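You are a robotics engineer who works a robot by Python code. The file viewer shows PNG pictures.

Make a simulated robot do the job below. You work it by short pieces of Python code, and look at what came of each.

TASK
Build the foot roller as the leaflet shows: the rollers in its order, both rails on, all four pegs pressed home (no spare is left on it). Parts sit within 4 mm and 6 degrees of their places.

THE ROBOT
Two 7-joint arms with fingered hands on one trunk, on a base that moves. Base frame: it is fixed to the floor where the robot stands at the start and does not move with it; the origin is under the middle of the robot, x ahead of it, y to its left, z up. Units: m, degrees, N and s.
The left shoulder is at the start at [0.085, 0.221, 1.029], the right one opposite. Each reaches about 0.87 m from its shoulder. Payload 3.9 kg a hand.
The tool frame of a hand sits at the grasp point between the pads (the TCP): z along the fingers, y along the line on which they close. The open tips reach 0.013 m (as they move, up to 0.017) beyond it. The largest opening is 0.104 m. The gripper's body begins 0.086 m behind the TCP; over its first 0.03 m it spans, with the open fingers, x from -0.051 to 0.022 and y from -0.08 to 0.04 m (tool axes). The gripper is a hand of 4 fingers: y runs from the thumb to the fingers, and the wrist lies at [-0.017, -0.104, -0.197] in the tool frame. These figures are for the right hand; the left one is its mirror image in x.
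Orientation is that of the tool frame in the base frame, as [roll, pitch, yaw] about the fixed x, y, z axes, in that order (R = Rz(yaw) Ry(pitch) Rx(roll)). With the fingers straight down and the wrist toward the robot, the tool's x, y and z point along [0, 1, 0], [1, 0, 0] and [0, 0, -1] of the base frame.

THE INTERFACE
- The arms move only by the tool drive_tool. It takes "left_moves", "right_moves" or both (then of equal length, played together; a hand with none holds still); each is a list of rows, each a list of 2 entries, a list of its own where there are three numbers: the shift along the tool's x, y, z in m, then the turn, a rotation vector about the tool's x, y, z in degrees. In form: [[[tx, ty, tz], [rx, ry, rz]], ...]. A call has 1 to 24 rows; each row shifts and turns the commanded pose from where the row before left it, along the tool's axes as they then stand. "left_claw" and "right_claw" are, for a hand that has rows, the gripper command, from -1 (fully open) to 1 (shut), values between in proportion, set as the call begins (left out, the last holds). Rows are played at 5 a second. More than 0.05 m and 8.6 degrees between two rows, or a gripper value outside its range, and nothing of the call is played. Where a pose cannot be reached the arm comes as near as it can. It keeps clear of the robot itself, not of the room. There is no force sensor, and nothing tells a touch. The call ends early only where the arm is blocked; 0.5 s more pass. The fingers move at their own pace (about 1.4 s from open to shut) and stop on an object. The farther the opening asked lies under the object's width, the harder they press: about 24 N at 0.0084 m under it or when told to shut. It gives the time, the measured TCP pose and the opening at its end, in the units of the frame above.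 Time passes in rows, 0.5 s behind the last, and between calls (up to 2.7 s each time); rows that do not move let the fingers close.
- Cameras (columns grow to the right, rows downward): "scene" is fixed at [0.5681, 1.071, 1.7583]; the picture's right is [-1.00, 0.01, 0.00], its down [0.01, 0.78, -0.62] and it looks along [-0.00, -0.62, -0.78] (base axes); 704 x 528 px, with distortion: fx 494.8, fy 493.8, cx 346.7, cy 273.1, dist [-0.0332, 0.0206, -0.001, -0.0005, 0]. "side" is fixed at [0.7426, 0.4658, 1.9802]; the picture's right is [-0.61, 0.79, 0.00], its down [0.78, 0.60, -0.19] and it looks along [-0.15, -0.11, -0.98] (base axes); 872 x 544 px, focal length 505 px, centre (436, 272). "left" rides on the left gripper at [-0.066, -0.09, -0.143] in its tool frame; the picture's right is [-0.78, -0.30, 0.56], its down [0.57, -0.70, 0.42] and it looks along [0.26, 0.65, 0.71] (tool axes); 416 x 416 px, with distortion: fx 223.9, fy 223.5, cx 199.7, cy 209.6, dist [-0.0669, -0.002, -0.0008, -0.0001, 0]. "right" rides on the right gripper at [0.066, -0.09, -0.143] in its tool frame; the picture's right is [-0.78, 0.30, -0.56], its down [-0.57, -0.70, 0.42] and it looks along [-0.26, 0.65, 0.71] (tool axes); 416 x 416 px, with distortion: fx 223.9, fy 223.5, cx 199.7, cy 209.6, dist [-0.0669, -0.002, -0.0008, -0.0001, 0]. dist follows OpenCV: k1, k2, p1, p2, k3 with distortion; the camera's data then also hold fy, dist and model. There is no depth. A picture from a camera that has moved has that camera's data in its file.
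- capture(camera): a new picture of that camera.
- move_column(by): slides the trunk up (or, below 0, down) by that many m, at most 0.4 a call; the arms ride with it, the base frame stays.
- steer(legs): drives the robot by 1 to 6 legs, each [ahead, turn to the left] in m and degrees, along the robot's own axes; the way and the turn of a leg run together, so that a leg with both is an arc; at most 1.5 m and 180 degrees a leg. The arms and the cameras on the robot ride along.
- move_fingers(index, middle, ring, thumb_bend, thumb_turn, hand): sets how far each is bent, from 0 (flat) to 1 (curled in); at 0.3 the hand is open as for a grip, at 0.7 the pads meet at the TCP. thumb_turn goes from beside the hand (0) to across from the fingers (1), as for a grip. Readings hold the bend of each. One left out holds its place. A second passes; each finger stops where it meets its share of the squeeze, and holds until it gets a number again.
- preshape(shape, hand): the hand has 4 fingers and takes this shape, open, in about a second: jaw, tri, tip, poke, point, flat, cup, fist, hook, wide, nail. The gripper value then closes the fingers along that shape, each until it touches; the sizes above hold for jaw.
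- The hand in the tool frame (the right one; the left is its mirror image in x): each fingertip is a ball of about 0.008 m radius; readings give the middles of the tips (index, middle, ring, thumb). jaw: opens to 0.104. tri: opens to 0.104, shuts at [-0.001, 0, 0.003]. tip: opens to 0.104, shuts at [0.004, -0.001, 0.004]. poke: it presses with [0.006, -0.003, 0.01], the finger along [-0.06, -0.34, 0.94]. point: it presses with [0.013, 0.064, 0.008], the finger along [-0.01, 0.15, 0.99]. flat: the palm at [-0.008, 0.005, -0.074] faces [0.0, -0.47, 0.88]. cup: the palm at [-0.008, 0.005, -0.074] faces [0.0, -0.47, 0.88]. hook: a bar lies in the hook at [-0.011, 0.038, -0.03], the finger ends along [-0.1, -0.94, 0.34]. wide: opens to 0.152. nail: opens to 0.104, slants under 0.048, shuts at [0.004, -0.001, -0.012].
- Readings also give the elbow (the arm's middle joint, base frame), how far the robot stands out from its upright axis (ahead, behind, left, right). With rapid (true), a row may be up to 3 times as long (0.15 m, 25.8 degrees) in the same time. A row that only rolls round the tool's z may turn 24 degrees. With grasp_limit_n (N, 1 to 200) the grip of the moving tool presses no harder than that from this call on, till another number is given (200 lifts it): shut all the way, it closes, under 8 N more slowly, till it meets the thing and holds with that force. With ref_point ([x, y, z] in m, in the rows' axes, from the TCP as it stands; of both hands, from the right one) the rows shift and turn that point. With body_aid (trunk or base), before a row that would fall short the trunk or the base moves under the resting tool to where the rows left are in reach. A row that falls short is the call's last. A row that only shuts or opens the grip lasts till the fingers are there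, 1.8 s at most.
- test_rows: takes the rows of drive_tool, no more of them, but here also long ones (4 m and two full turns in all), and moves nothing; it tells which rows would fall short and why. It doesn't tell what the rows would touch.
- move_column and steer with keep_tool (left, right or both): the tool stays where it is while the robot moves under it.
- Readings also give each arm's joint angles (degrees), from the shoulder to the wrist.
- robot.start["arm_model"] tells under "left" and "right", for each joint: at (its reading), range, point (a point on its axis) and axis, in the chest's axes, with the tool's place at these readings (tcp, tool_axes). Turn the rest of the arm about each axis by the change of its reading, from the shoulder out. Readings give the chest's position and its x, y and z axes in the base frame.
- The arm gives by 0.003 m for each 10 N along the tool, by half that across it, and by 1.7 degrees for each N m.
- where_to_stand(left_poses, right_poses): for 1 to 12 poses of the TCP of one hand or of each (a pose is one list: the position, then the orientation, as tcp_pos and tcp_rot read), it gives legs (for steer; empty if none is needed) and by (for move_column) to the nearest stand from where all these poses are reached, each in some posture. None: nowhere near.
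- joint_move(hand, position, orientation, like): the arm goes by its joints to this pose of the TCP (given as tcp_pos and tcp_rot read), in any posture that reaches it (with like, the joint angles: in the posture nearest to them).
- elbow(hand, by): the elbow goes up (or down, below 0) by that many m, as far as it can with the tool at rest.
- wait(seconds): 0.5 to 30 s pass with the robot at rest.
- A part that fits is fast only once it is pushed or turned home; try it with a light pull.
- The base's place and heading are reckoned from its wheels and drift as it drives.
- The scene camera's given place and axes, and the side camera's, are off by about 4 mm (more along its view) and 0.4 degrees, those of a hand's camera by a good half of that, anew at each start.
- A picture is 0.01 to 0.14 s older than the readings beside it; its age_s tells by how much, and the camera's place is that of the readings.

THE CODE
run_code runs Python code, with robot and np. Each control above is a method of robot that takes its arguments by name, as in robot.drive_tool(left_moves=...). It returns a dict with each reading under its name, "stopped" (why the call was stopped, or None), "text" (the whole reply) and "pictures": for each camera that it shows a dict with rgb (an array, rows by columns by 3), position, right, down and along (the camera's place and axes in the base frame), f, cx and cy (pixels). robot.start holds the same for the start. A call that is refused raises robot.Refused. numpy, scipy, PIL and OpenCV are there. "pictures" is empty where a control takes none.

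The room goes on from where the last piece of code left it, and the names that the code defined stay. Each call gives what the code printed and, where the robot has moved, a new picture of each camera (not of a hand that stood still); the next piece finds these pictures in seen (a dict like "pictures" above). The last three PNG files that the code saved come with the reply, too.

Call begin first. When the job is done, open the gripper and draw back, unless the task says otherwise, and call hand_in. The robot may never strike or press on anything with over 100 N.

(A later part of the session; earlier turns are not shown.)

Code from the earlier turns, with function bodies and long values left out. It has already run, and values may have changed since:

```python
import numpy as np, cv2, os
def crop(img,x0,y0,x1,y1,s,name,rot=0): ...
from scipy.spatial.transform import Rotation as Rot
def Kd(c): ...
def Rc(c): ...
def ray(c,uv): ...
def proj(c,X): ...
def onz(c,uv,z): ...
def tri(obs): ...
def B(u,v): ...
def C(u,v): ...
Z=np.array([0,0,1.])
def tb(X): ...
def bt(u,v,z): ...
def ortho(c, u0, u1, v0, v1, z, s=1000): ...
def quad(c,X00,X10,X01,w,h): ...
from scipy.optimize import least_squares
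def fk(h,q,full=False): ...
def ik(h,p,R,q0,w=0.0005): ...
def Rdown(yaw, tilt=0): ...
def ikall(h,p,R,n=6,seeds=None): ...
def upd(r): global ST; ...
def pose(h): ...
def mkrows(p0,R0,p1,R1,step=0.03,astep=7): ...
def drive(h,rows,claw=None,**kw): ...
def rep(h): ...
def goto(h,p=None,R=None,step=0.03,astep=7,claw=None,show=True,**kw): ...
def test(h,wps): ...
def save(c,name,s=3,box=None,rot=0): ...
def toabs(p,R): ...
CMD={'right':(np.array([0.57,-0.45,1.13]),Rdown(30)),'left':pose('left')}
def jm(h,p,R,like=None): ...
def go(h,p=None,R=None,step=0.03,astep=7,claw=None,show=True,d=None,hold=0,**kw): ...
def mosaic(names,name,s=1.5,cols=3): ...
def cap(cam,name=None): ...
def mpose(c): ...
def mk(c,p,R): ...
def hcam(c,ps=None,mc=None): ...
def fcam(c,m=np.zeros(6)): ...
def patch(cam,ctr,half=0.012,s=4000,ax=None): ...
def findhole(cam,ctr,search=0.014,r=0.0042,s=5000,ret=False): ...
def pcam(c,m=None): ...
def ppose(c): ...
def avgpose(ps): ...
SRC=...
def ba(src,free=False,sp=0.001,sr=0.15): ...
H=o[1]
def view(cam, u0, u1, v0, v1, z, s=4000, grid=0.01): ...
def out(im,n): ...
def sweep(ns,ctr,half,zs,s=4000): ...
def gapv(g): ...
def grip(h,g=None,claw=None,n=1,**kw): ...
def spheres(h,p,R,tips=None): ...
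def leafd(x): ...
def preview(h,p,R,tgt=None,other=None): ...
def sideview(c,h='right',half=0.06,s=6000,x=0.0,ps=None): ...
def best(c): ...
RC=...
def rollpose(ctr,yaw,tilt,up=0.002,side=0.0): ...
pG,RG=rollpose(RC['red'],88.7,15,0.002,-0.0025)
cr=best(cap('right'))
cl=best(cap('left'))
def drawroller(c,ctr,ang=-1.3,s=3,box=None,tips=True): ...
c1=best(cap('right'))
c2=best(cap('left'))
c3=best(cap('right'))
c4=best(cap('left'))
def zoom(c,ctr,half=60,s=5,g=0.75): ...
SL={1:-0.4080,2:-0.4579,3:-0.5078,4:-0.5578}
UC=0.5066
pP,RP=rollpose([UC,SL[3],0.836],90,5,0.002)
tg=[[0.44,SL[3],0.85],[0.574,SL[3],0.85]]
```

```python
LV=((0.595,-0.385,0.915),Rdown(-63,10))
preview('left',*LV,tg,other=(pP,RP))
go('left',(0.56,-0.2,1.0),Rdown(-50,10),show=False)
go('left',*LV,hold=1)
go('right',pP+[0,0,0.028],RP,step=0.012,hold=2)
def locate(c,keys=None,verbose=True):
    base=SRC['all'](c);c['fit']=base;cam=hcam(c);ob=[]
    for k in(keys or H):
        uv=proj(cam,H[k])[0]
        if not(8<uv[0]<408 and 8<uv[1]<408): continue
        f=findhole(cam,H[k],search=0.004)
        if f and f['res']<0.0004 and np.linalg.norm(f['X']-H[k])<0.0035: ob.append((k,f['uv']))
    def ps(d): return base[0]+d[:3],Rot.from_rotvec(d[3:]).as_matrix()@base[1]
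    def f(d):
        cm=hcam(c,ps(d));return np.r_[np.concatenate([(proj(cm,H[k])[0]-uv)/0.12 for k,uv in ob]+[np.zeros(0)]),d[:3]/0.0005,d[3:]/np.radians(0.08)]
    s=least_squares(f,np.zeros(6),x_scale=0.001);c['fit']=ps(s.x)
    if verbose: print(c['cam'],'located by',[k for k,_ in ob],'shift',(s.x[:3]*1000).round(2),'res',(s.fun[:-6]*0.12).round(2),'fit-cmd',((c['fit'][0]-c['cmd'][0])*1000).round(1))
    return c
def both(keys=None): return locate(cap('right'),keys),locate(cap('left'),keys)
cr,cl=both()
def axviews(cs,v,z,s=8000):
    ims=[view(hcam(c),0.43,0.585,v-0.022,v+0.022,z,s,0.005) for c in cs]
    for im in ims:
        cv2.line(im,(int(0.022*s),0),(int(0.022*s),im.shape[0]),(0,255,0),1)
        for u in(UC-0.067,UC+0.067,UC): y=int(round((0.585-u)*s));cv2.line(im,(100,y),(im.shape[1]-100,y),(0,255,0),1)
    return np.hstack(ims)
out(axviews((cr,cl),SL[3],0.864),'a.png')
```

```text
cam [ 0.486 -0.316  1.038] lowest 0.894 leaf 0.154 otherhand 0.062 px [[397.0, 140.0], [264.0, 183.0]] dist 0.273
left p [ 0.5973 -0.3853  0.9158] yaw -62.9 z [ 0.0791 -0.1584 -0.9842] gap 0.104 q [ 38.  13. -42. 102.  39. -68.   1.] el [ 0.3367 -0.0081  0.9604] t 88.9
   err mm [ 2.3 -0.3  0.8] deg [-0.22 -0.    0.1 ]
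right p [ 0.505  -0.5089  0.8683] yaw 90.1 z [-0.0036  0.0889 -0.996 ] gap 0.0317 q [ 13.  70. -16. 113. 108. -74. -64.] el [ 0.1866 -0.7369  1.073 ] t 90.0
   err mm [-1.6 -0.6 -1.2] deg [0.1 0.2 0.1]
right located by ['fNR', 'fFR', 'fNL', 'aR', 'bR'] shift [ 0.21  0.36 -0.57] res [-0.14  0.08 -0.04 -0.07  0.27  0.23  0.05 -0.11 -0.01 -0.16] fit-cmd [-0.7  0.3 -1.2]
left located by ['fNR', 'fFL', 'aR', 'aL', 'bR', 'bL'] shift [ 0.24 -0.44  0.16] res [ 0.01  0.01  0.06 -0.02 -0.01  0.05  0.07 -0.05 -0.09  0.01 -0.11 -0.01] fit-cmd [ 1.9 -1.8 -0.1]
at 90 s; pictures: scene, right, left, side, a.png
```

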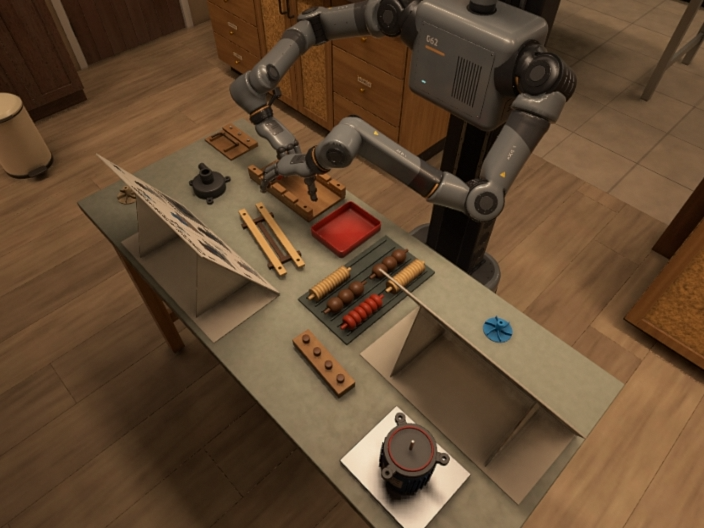

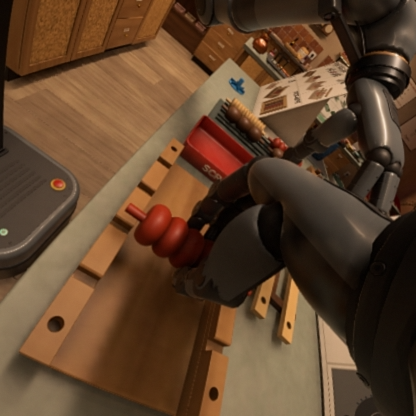

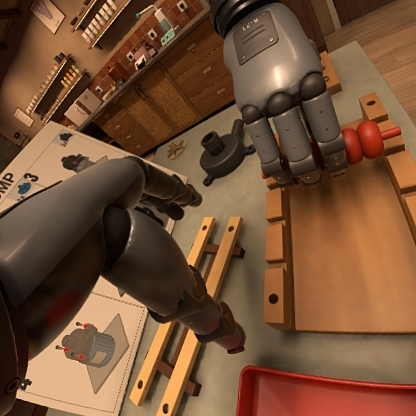

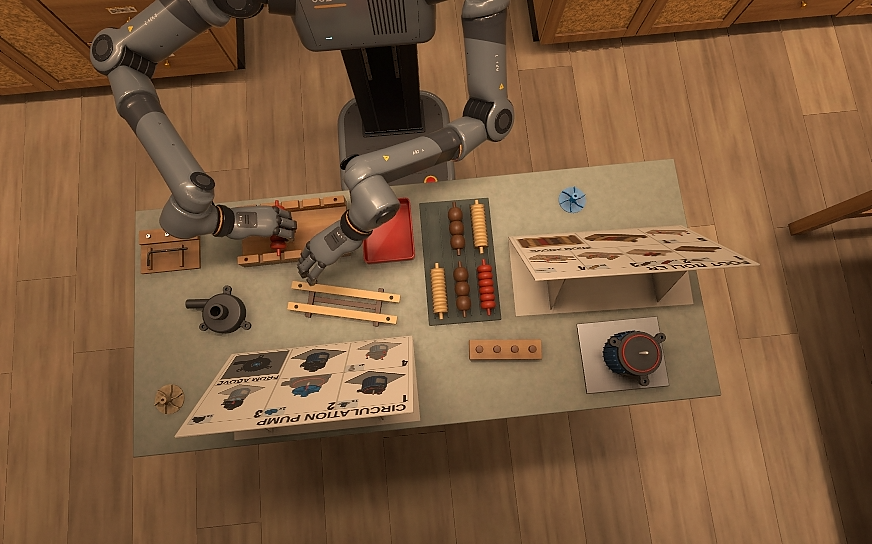

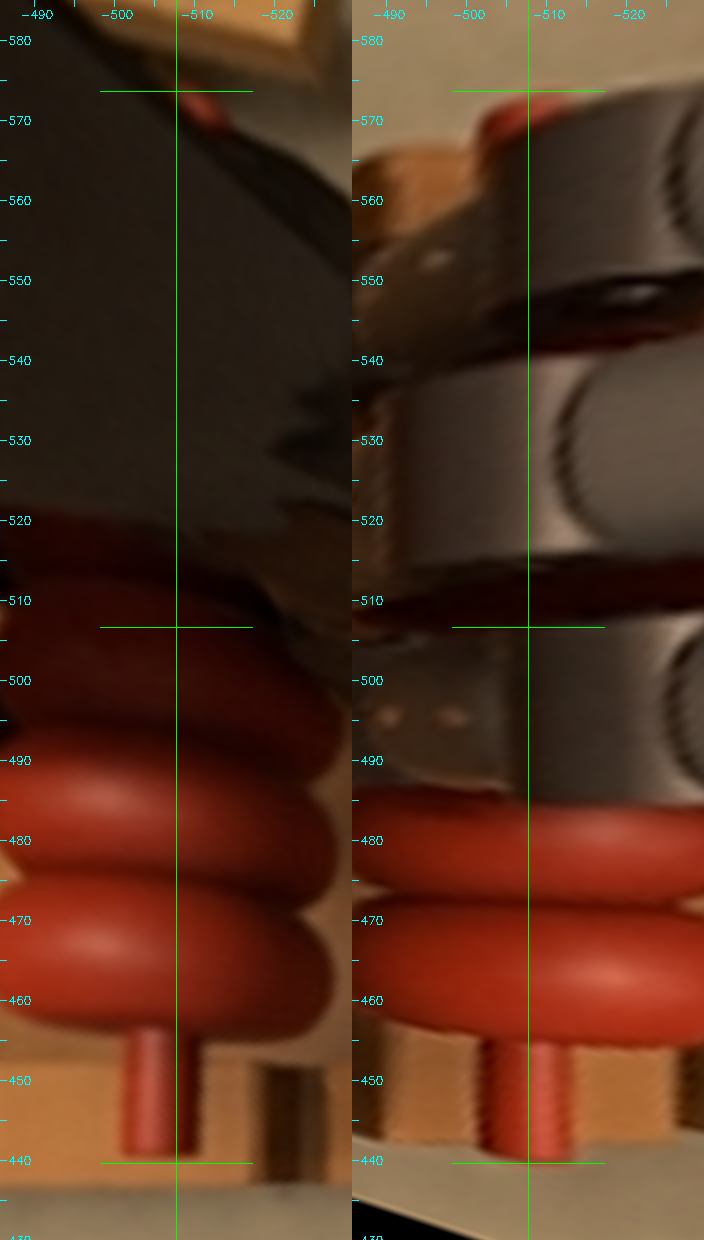

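```python
def adjust(h,ctr,dp=(0,0,0),rv=(0,0,0),**kw):
    p,R=CMD[h];Q=Rot.from_rotvec(np.radians(rv)).as_matrix();ctr=np.array(ctr,float)
    return go(h,ctr+Q@(p-ctr)+np.array(dp,float),Q@R,**kw)
adjust('right',[UC,SL[3],0.864],dp=(-0.0003,0,-0.014),rv=(0,-0.7,0.8),step=0.005,hold=2)
cr,cl=both()
a=axviews((cr,cl),SL[3],0.850,6000)
out(axviews((cr,cl),SL[3],0.850),'a.png')
```

```text
right p [ 0.5069 -0.5092  0.8554] yaw 91.1 z [ 0.0069  0.0925 -0.9957] gap 0.0317 q [ 12.  69. -17. 112. 107. -74. -66.] el [ 0.1859 -0.7333  1.0702] t 91.1
   err mm [ 0.7 -0.9 -0.1] deg [0.3  0.21 0.3 ]
right located by ['fNR', 'fFR', 'fNL', 'aR', 'bR'] shift [-0.72 -0.28 -0.44] res [-0.15  0.07  0.   -0.04  0.21  0.2   0.08 -0.08 -0.06 -0.2 ] fit-cmd [-0.7 -0.9 -0.3]
left located by ['fNR', 'fFL', 'aR', 'aL', 'bR', 'bL'] shift [ 0.28 -0.47  0.11] res [ 0.    0.01  0.07 -0.01 -0.01  0.05  0.04 -0.06 -0.09  0.01 -0.07 -0.01] fit-cmd [ 2.  -1.9 -0.2]
at 91 s; pictures: scene, right, side, a.png
```

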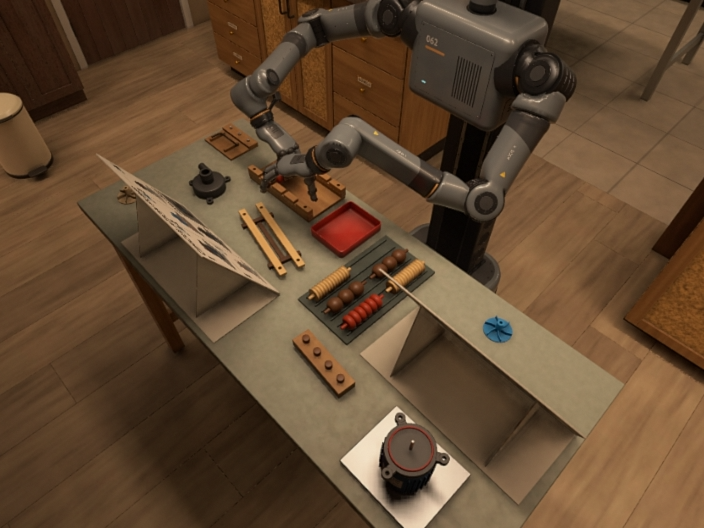

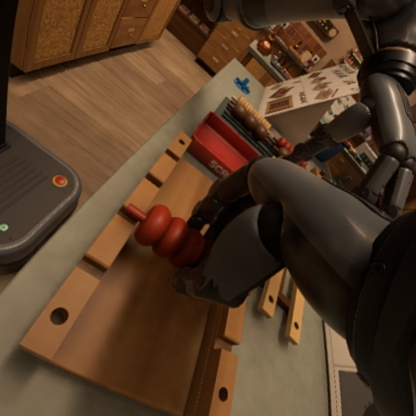

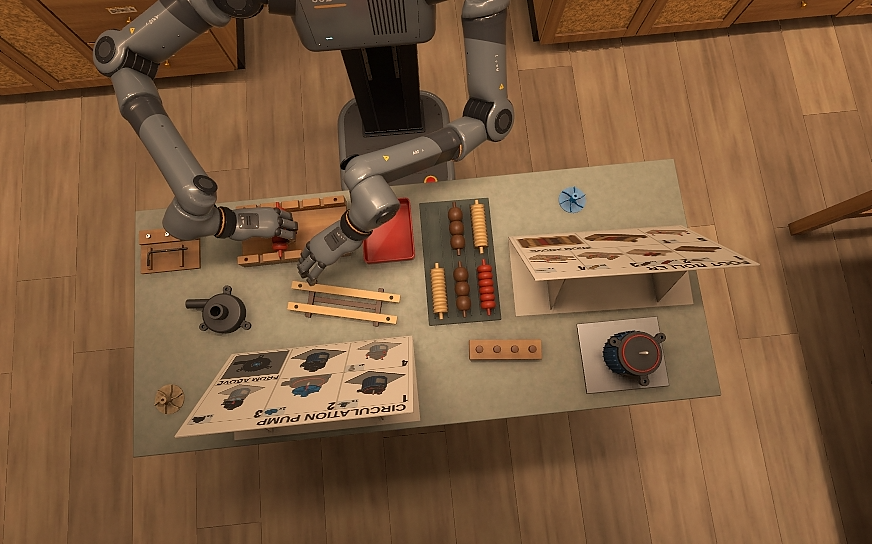

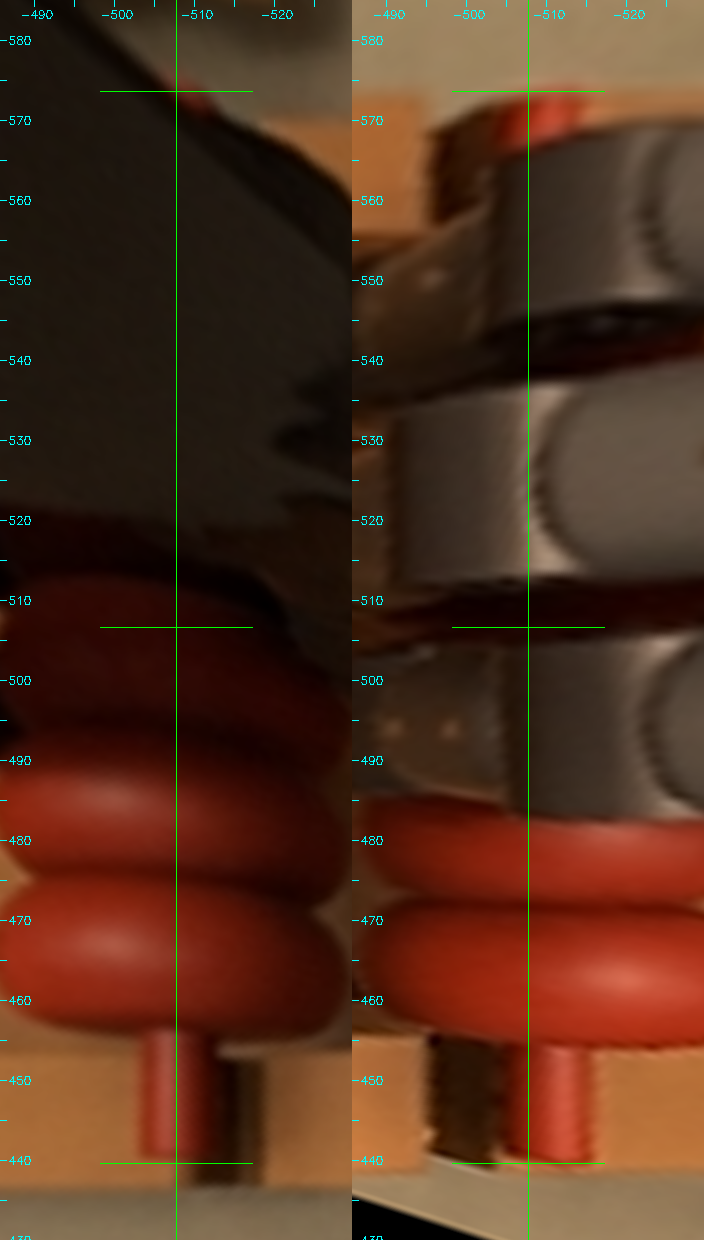

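```python
go('right',d=[0,0.0009,-0.002],show=False)
go('right',d=[0,0,-0.0115],step=0.003,hold=2)
cr,cl=both()
out(axviews((cr,cl),SL[3],0.8375),'a.png')
```

```text
right p [ 0.5046 -0.5082  0.8419] yaw 91.1 z [ 0.007  0.089 -0.996] gap 0.0317 q [ 12.  67. -18. 111. 106. -73. -67.] el [ 0.1883 -0.7286  1.0607] t 92.9
   err mm [-1.7 -0.8 -0.1] deg [0.1 0.2 0.3]
right located by ['fNR', 'fFR', 'fNL', 'aR', 'bR'] shift [ 0.5   0.06 -0.57] res [-0.13  0.08 -0.05 -0.05  0.27  0.23  0.14 -0.02 -0.06 -0.28] fit-cmd [-0.3 -0.1 -0.5]
left located by ['fNR', 'fFL', 'aR', 'aL', 'bR', 'bL'] shift [ 0.28 -0.44  0.14] res [ 0.01  0.01  0.06 -0.02 -0.04  0.05  0.04 -0.07 -0.06 -0.01 -0.06  0.03] fit-cmd [ 1.8 -1.8 -0.1]
at 93 s; pictures: scene, right, side, a.png
```

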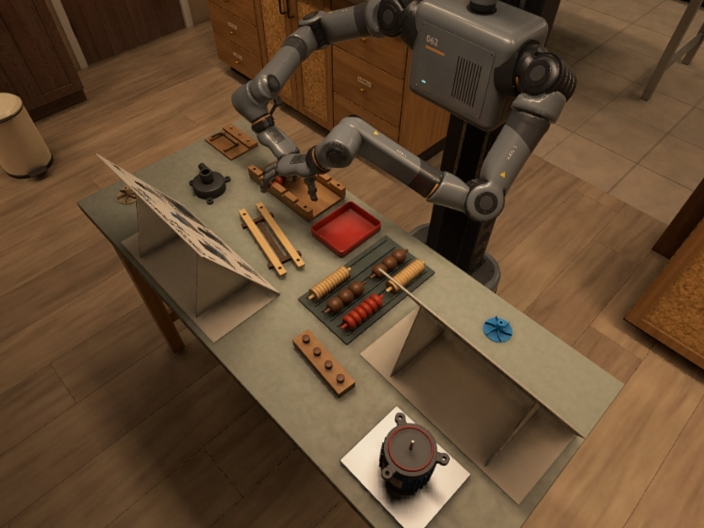

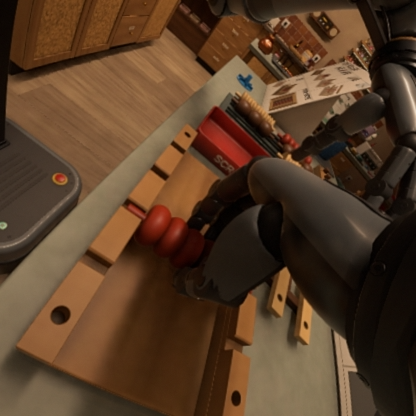

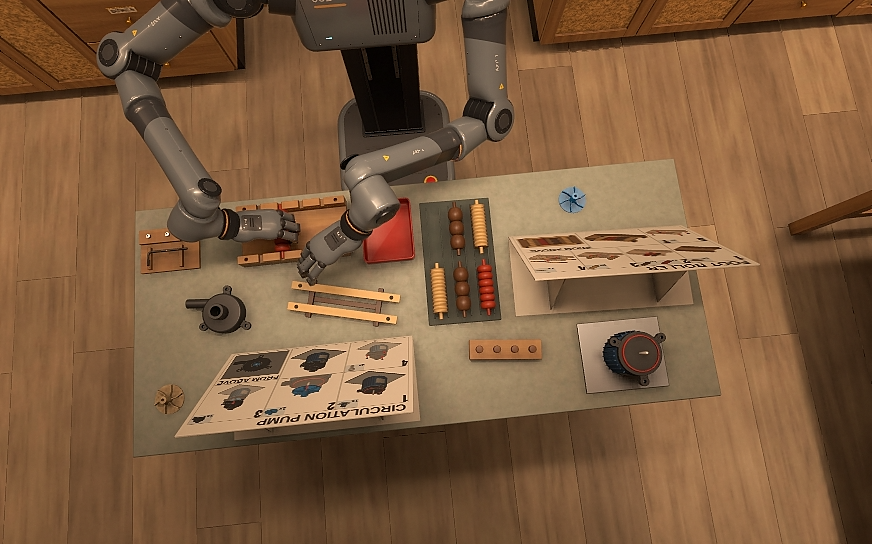

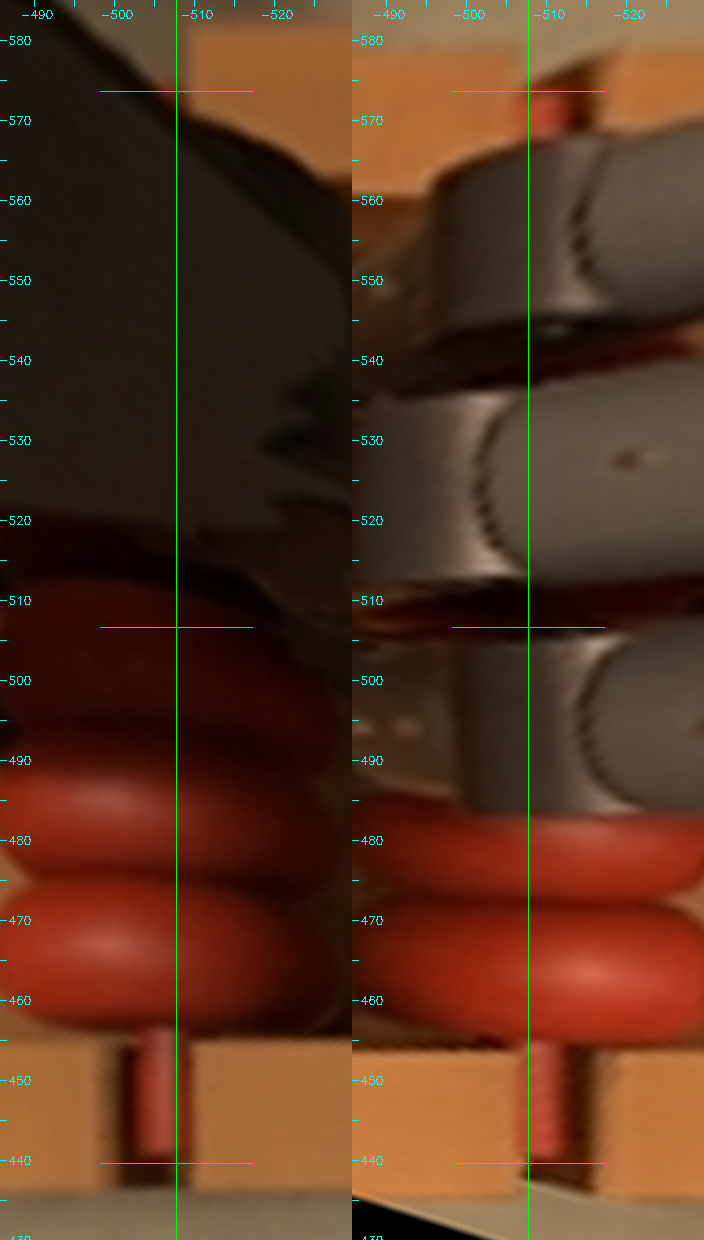

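```python
grip('right',0.044)
go('right',d=[0,0,0.03],step=0.008,show=False)
go('right',d=[0,-0.01,0.06],step=0.02,hold=1,show=False)
cl=locate(cap('left'));a1=axviews((cl,),SL[3],0.836)
LP=((0.50,0.06,0.98),Rdown(-35,10))
def leftaway():
    go('left',(0.56,-0.2,1.0),Rdown(-50,10),show=False);go('left',*LP,show=False)
def leftin(LV):
    go('left',(0.56,-0.2,1.0),Rdown(-50,10),show=False);go('left',*LV,hold=1)
leftaway()
pG,RG=rollpose(RC['brown'],88.7,15,0.002,-0.002)
go('right',pG+[0,-0.03,0.10],RG,show=False)
go('right',pG+[0,0,0.035],RG,hold=2)
cr=best(cap('right'));cl=best(cap('left'))
out(np.hstack([drawroller(cr,RC['brown'],s=2),drawroller(cl,RC['brown'],s=2)]),'a.png');out(a1,'b.png')
```

```text
gap 0.0433 tips [[9.0, 28.7, 3.7], [-10.8, 29.1, 3.1], [-31.8, 28.9, -0.3], [0.1, -30.9, 2.9]] bend [0.53, 0.53, 0.53, 0.54, 1.0]
left located by ['fNR', 'fFR', 'fFL', 'aR', 'aL', 'bR', 'bL'] shift [ 0.19 -0.41  0.19] res [ 0.03 -0.02 -0.04  0.05  0.09 -0.02 -0.03  0.06  0.02 -0.08 -0.06 -0.01 -0.07  0.02] fit-cmd [ 1.7 -1.8  0. ]
right p [ 0.5419 -0.0991  0.8668] yaw 88.8 z [ 0.0016  0.2588 -0.9659] gap 0.0436 q [ 46.  24. -54. 100.  72. -54. -26.] el [ 0.352  -0.5392  0.9977] t 105.1
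   err mm [-0.3  0.3  2.5] deg [0.  0.2 0.2]
at 105 s; pictures: scene, right, left, side, a.png, b.png
```

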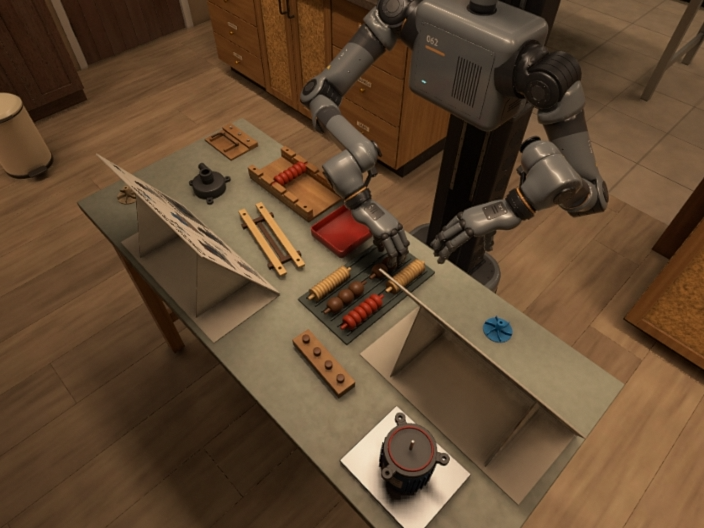

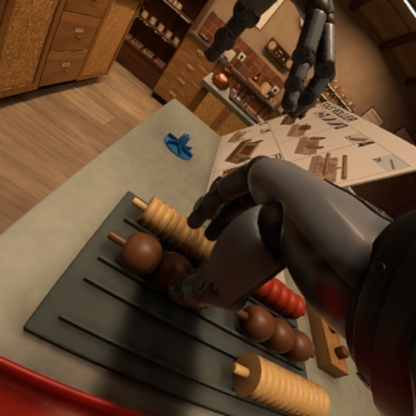

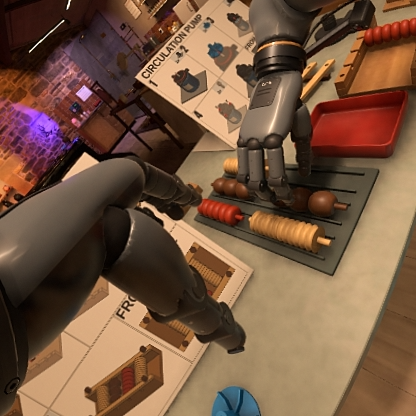

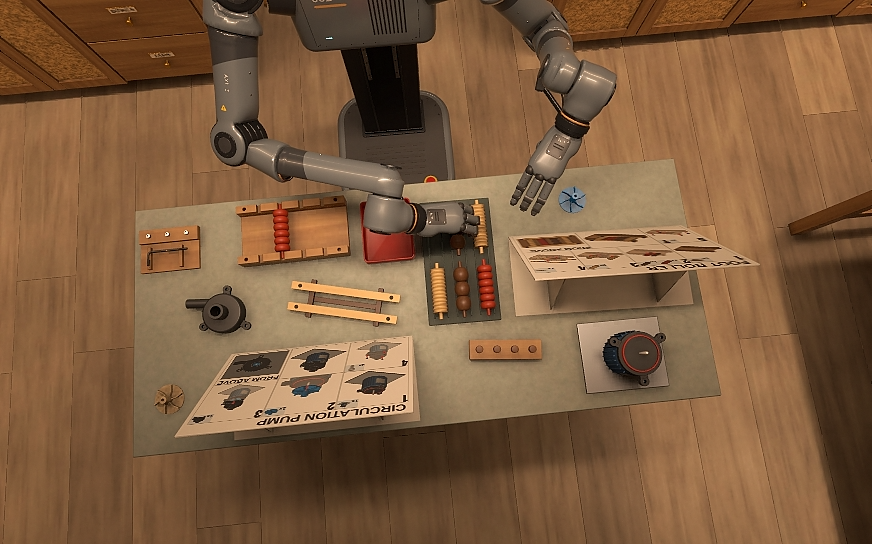

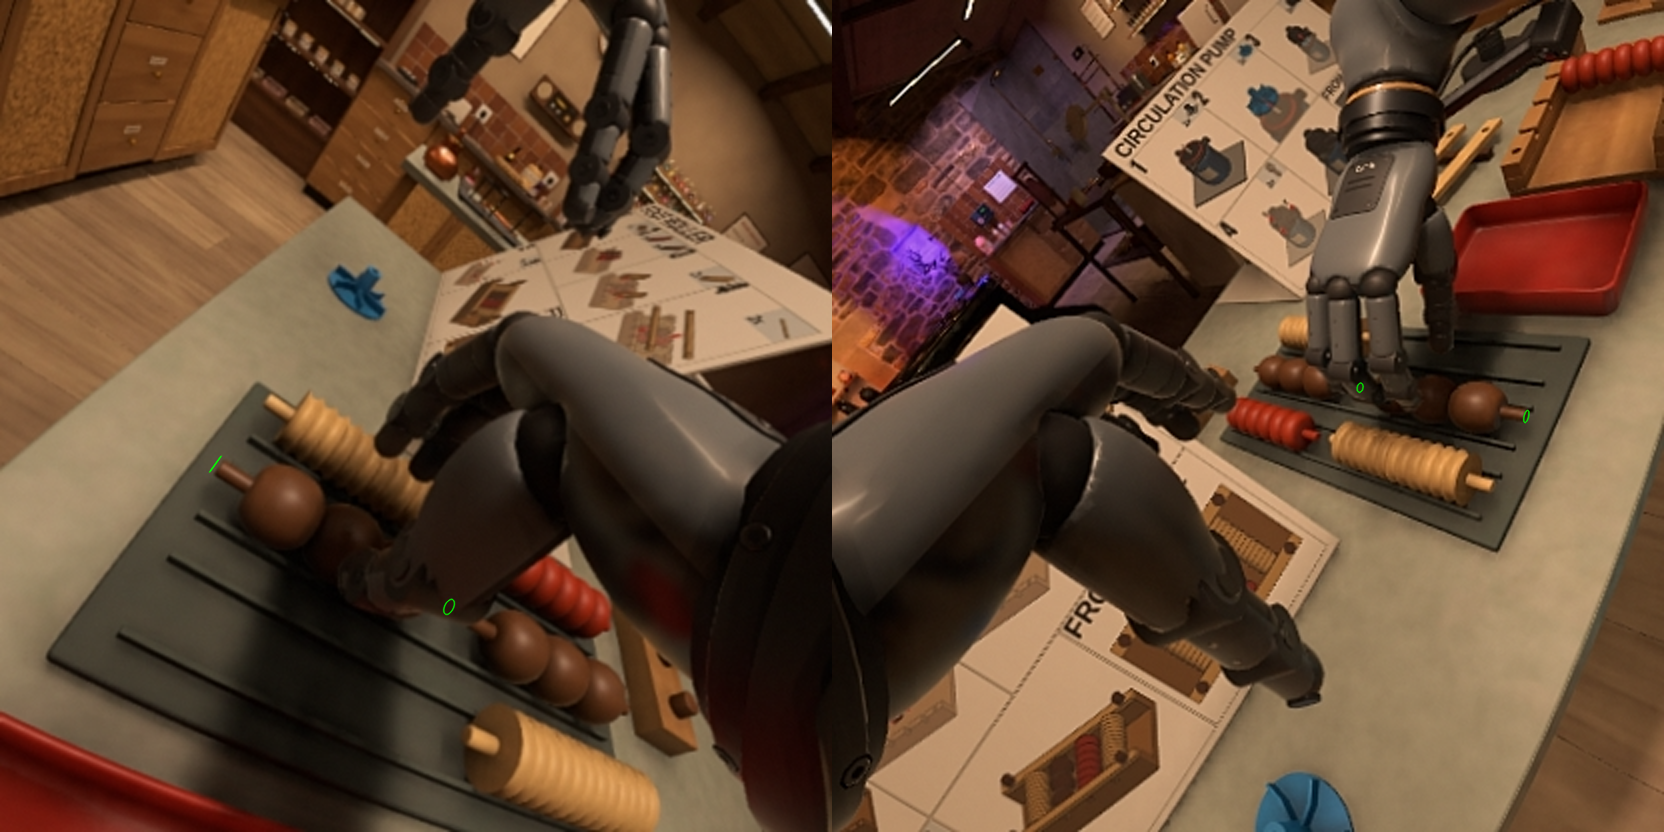

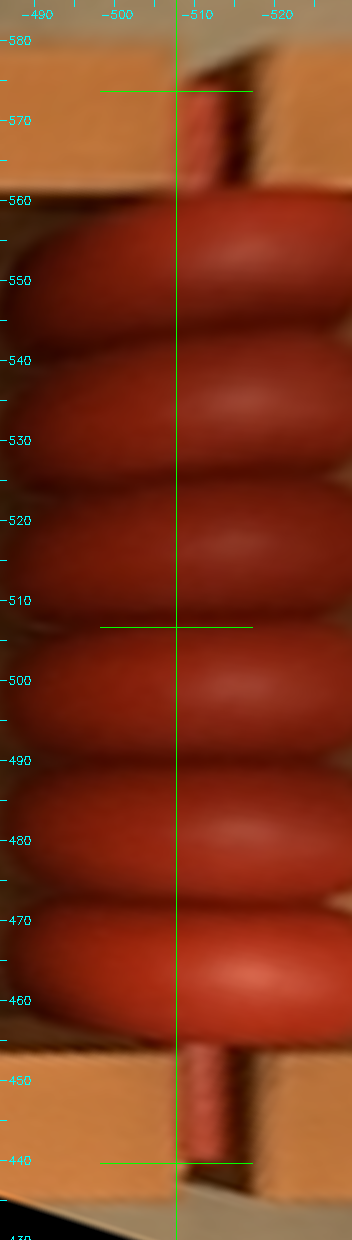

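```python
pG=pG+[0.0007,0,0]
go('right',pG,RG,step=0.007,hold=1)
grip('right',claw=1,grasp_limit_n=10)
c3=best(cap('right'));c4=best(cap('left'))
go('right',d=[0,0,0.025],step=0.008,show=False)
go('right',d=[0,-0.01,0.05],step=0.02)
c5=best(cap('right'));c6=best(cap('left'))
out(np.vstack([np.hstack([zoom(c,x,80,4) for c in cs]) for cs,x in(((c3,c4),RC['brown']),((c5,c6),RC['brown']+[0,-0.01,0.075]))]),'a.png')
```

```text
right p [ 0.5419 -0.099   0.8308] yaw 88.8 z [ 0.0016  0.2588 -0.9659] gap 0.0433 q [ 44.  23. -56.  96.  72. -51. -29.] el [ 0.3428 -0.5332  0.9871] t 106.9
   err mm [-1.   0.4  1.5] deg [0.  0.2 0.2]
gap 0.0334 tips [[8.9, 23.4, 3.4], [-11.5, 24.3, 3.6], [-32.3, 22.6, -0.4], [0.1, -23.6, 3.2]] bend [0.58, 0.58, 0.58, 0.57, 1.0]
right p [ 0.5423 -0.11    0.9061] yaw 88.8 z [ 0.0037  0.2588 -0.9659] gap 0.0318 q [ 47.  26. -51. 104.  74. -57. -23.] el [ 0.3592 -0.5476  1.009 ] t 110.4
   err mm [-0.6 -0.7  1.8] deg [0.  0.1 0.1]
at 110 s; pictures: scene, right, side, a.png
```

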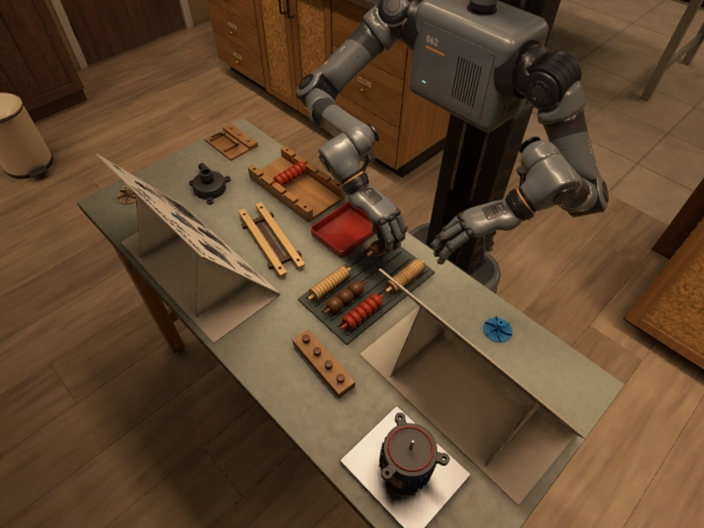

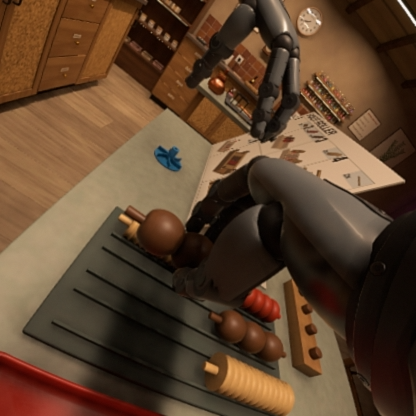

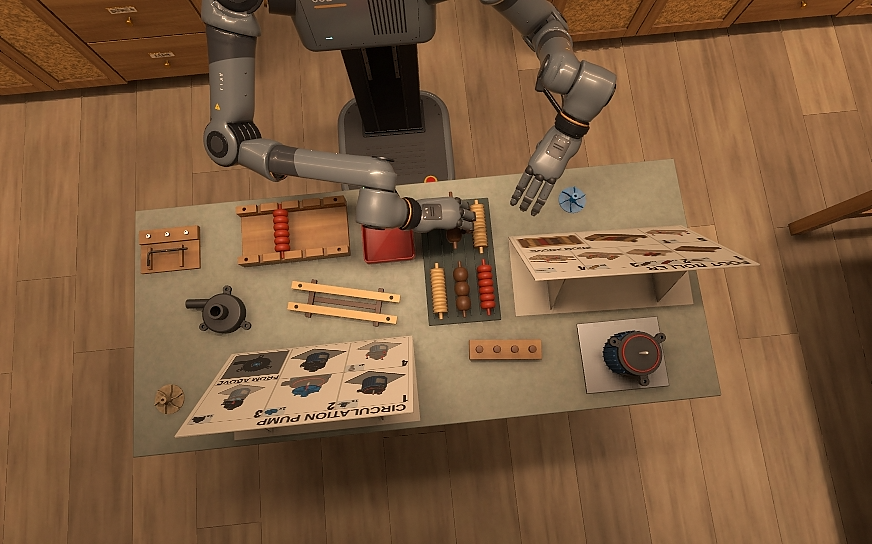

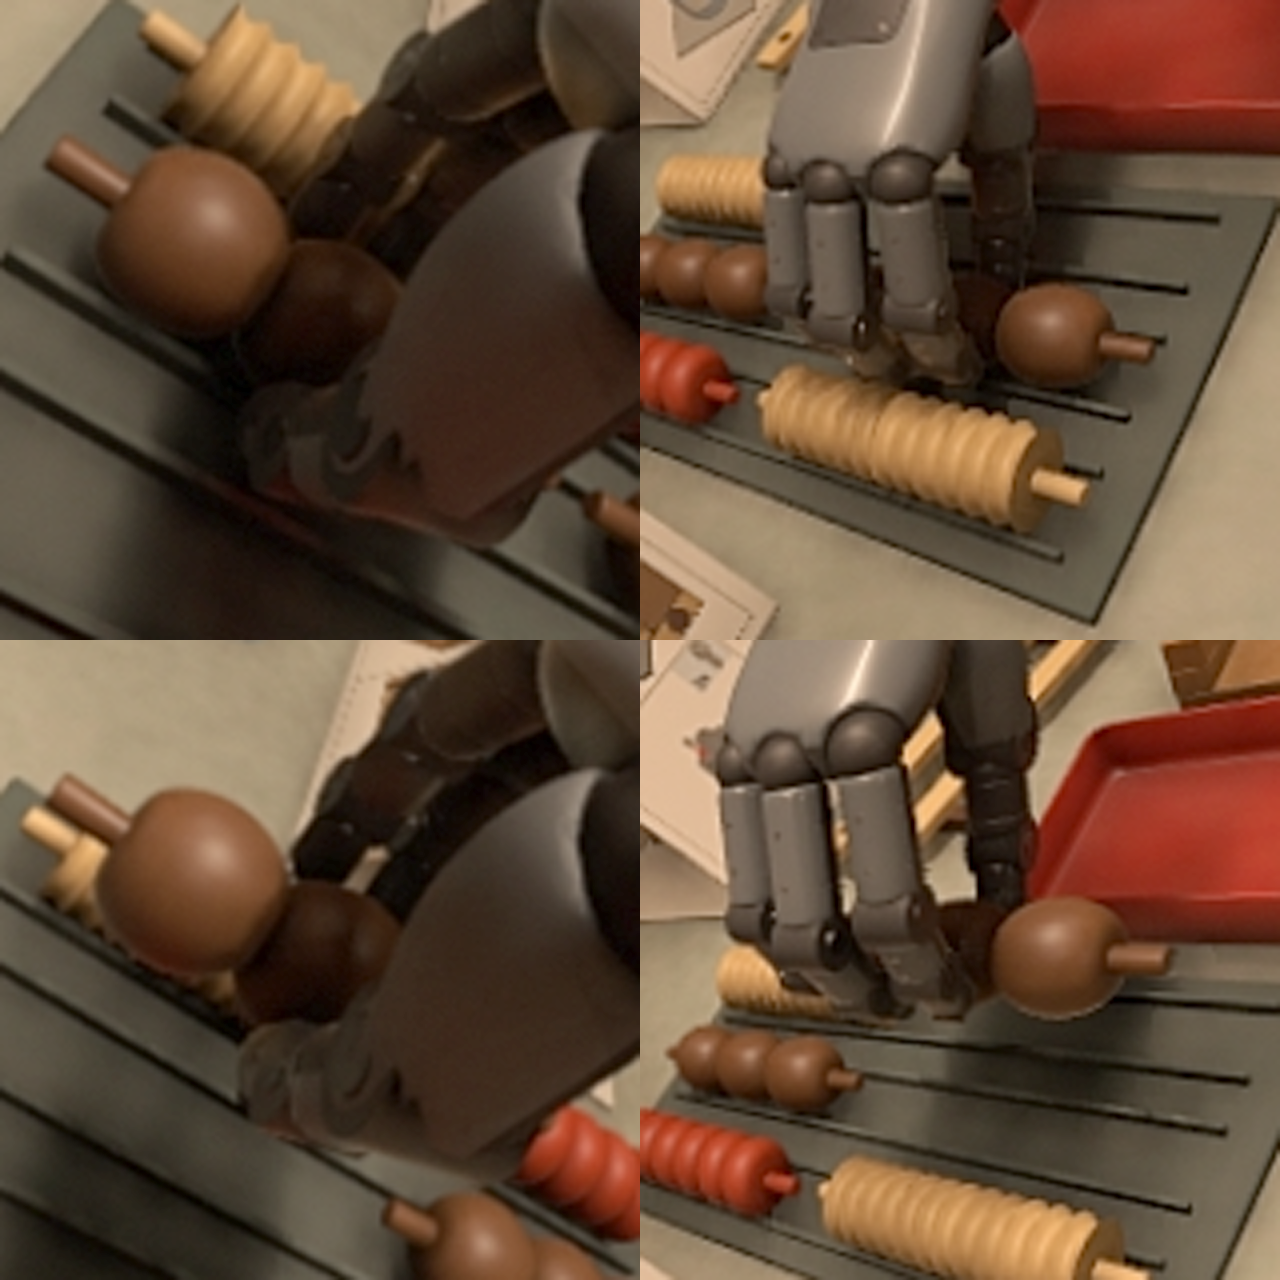

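```python
pP,RP=rollpose([UC,SL[2],0.836],90,-18,0.002)
test('right',[(pP+[0,0,0.07],RP),(pP,RP)])
tg=[[0.44,SL[2],0.85],[0.574,SL[2],0.85]]
for p,R in [((0.62,-0.30,0.915),Rdown(-75,10)),((0.63,-0.31,0.915),Rdown(-80,10)),((0.64,-0.32,0.915),Rdown(-85,15)),((0.61,-0.31,0.92),Rdown(-72,10))]:
    preview('left',p,R,tg,other=(pP+[0,0,0.02],RP))
```

```text
every row is in reach
right fingertips at the last pose, as now bent (base frame): [[0.661, 0.027, 0.829], [0.675, 0.04, 0.829], [0.689, 0.055, 0.833], [0.698, 0.001, 0.845]]
cam [ 0.527 -0.209  1.038] lowest 0.894 leaf 0.140 otherhand 0.073 px [[364.0, 106.0], [258.0, 162.0]] dist 0.324
cam [ 0.546 -0.212  1.038] lowest 0.894 leaf 0.135 otherhand 0.073 px [[358.0, 105.0], [256.0, 166.0]] dist 0.327
cam [ 0.564 -0.204  1.028] lowest 0.889 leaf 0.133 otherhand 0.075 px [[358.0, 113.0], [261.0, 176.0]] dist 0.333
cam [ 0.513 -0.224  1.043] lowest 0.899 leaf 0.149 otherhand 0.063 px [[371.0, 118.0], [259.0, 171.0]] dist 0.312
at 110 s; pictures: scene, side
```

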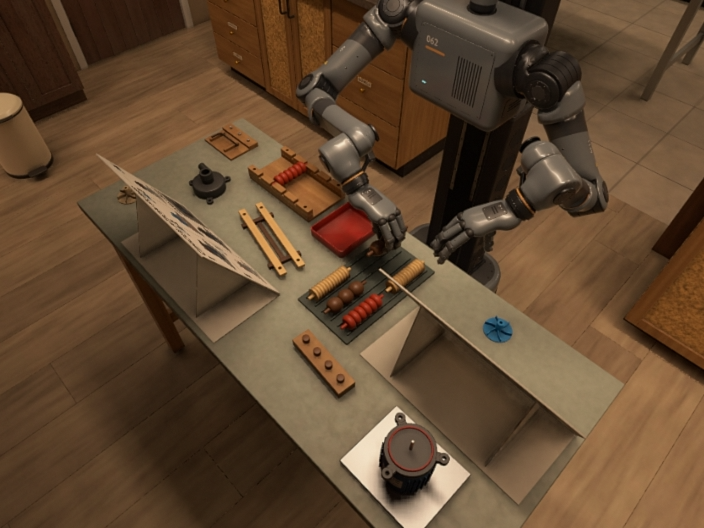

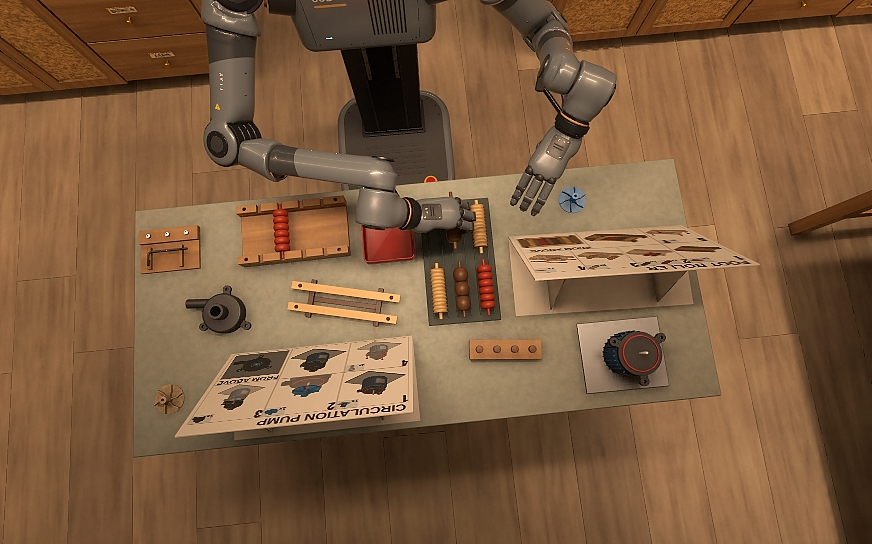

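```python
go('right',pP+[0,0,0.07],RP,step=0.025,hold=1)
LV=((0.64,-0.335,0.915),Rdown(-76,10));preview('left',*LV,tg,other=(pP+[0,0,0.02],RP))
go('right',pP+[0,0,0.026],RP,step=0.012,hold=1)
leftin(LV)
cr,cl=both()
def slopes(cs,v,z):
    for c in cs:
        p=hcam(c)['position'];print(c['cam'],'apparent v shift per mm up',round(-(p[1]-v)/(p[2]-z),2),'u near',round(-(p[0]-0.44)/(p[2]-z),2),'u far',round(-(p[0]-0.573)/(p[2]-z),2))
out(axviews((cr,cl),SL[2],0.862),'a.png');slopes((cr,cl),SL[2],0.862)
```

```text
right p [ 0.5064 -0.4559  0.9119] yaw 89.9 z [-0.0022 -0.304  -0.9527] gap 0.0322 q [ 36.  71. -37. 126.  90. -80. -35.] el [ 0.2549 -0.7243  1.1131] t 113.9
   err mm [-0.2  0.3  0.7] deg [ 0.3  0.1 -0.1]
cam [ 0.549 -0.243  1.038] lowest 0.894 leaf 0.123 otherhand 0.081 px [[396.0, 110.0], [276.0, 171.0]] dist 0.306
right p [ 0.5057 -0.4574  0.8675] yaw 89.9 z [-0.0022 -0.304  -0.9527] gap 0.0324 q [ 33.  69. -41. 124.  85. -77. -37.] el [ 0.2498 -0.7196  1.0936] t 115.2
   err mm [-0.9 -1.2  0.3] deg [ 0.3  0.1 -0.1]
left p [ 0.6411 -0.3364  0.9171] yaw -76.1 z [ 0.0459 -0.1711 -0.9842] gap 0.104 q [ 44.  18. -34.  92.  61. -70. -23.] el [0.3617 0.0131 0.9891] t 119.5
   err mm [ 1.1 -1.4  2.1] deg [-0.15 -0.24 -0.1 ]
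right located by ['fNR', 'fNL', 'aR', 'bR'] shift [-0.41  1.81 -0.11] res [-0.1  -0.03  0.1   0.11  0.05 -0.07  0.01 -0.11] fit-cmd [-1.   1.2  0.4]
left located by ['fFR', 'fFL', 'aR', 'aL', 'bR', 'bL'] shift [ 0.01 -0.87  0.21] res [-0.    0.02  0.06  0.01  0.09 -0.07 -0.03 -0.03 -0.17  0.1   0.01 -0.06] fit-cmd [ 0.8 -1.6  1. ]
right apparent v shift per mm up 0.24 u near 0.0 u far 0.77
left apparent v shift per mm up -1.21 u near -0.62 u far 0.13
at 119 s; pictures: scene, right, left, side, a.png
```

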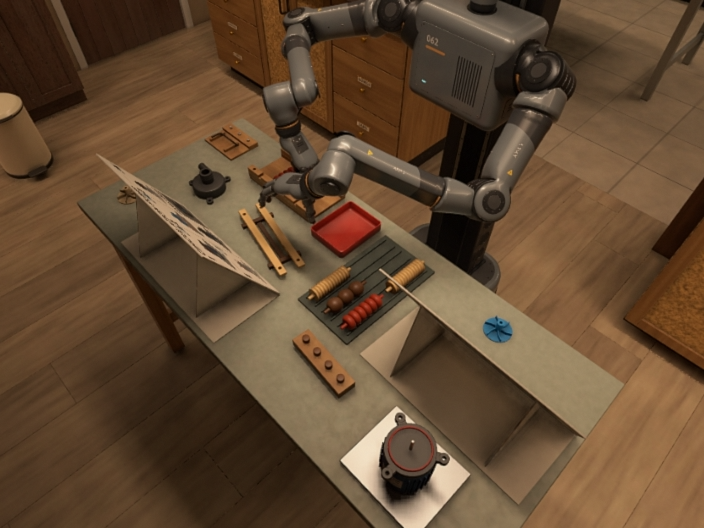

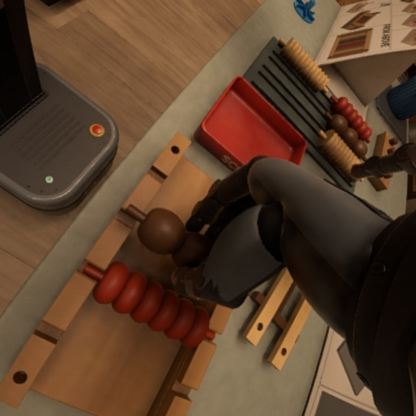

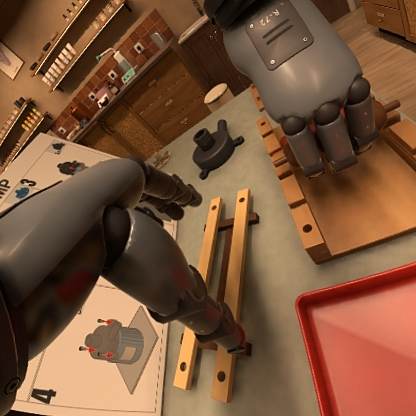

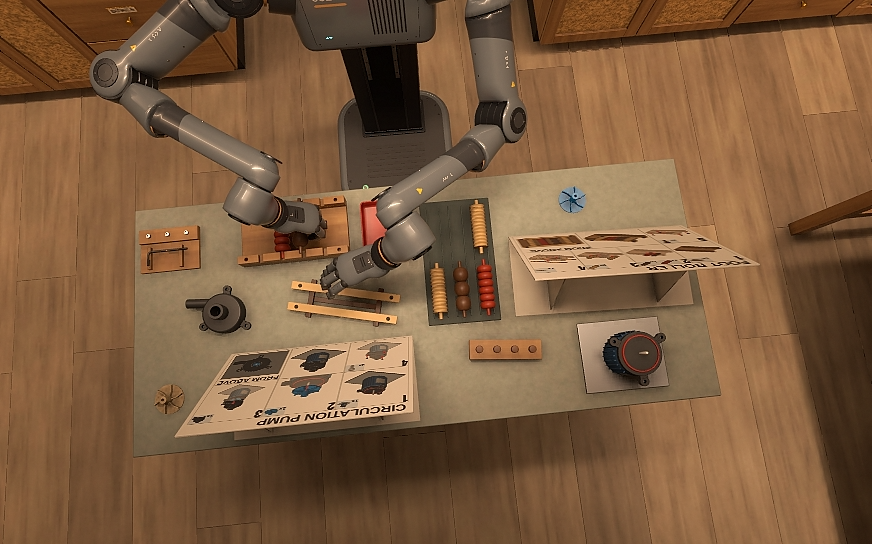

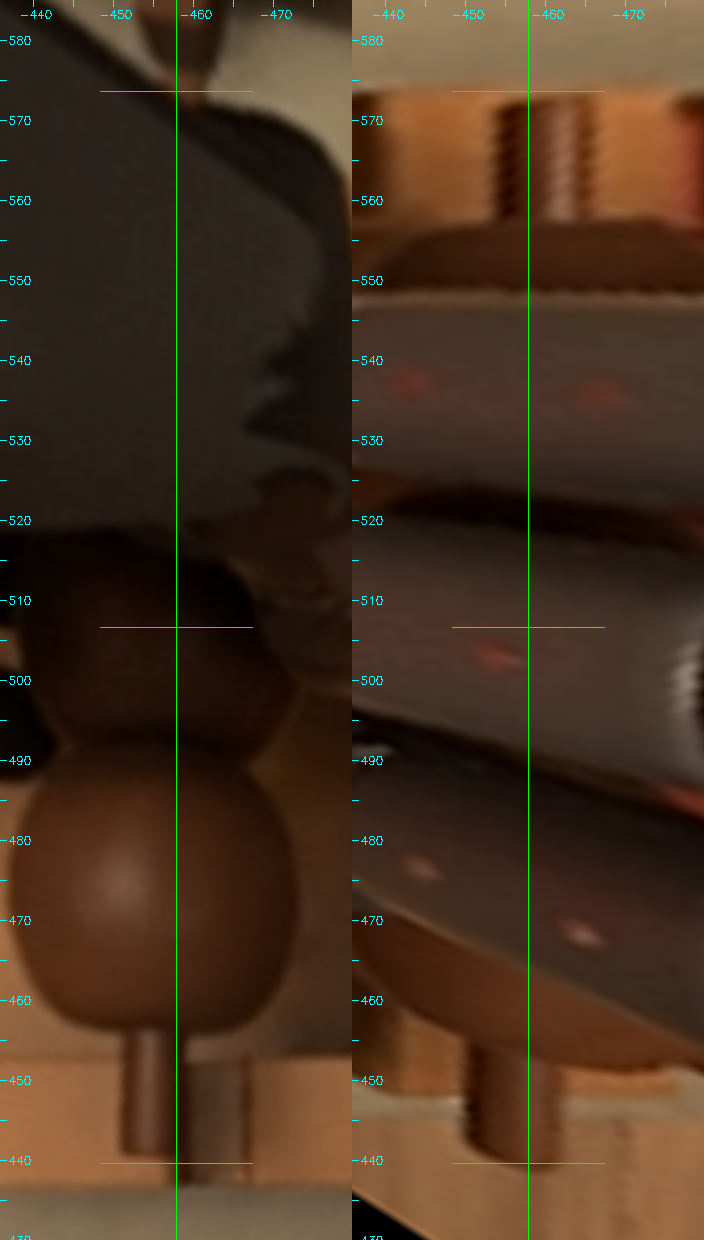

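```python
adjust('right',[UC,SL[2],0.863],dp=(0,-0.0013,-0.013),rv=(0,0.2,1.3),step=0.005,hold=2)
cr,cl=both()
out(axviews((cr,cl),SL[2],0.850),'a.png')
```

```text
right p [ 0.5054 -0.4585  0.8543] yaw 91.5 z [ 0.0041 -0.304  -0.9527] gap 0.0312 q [ 32.  68. -42. 123.  84. -76. -39.] el [ 0.2494 -0.7191  1.0892] t 120.6
   err mm [-1.2 -1.   0.1] deg [0.3  0.01 0.1 ]
right located by ['fNR', 'fNL', 'aR', 'bR'] shift [0.52 1.13 0.47] res [-0.12 -0.01  0.12  0.17  0.07 -0.06  0.04 -0.14] fit-cmd [-0.4  0.4  0.2]
left located by ['fFR', 'fFL', 'aR', 'aL', 'bR', 'bL'] shift [ 0.1  -1.01  0.22] res [-0.06  0.05  0.18 -0.    0.02 -0.06 -0.09 -0.05 -0.18  0.13  0.04 -0.08] fit-cmd [ 1.6 -1.8  0.4]
at 121 s; pictures: scene, right, side, a.png
```

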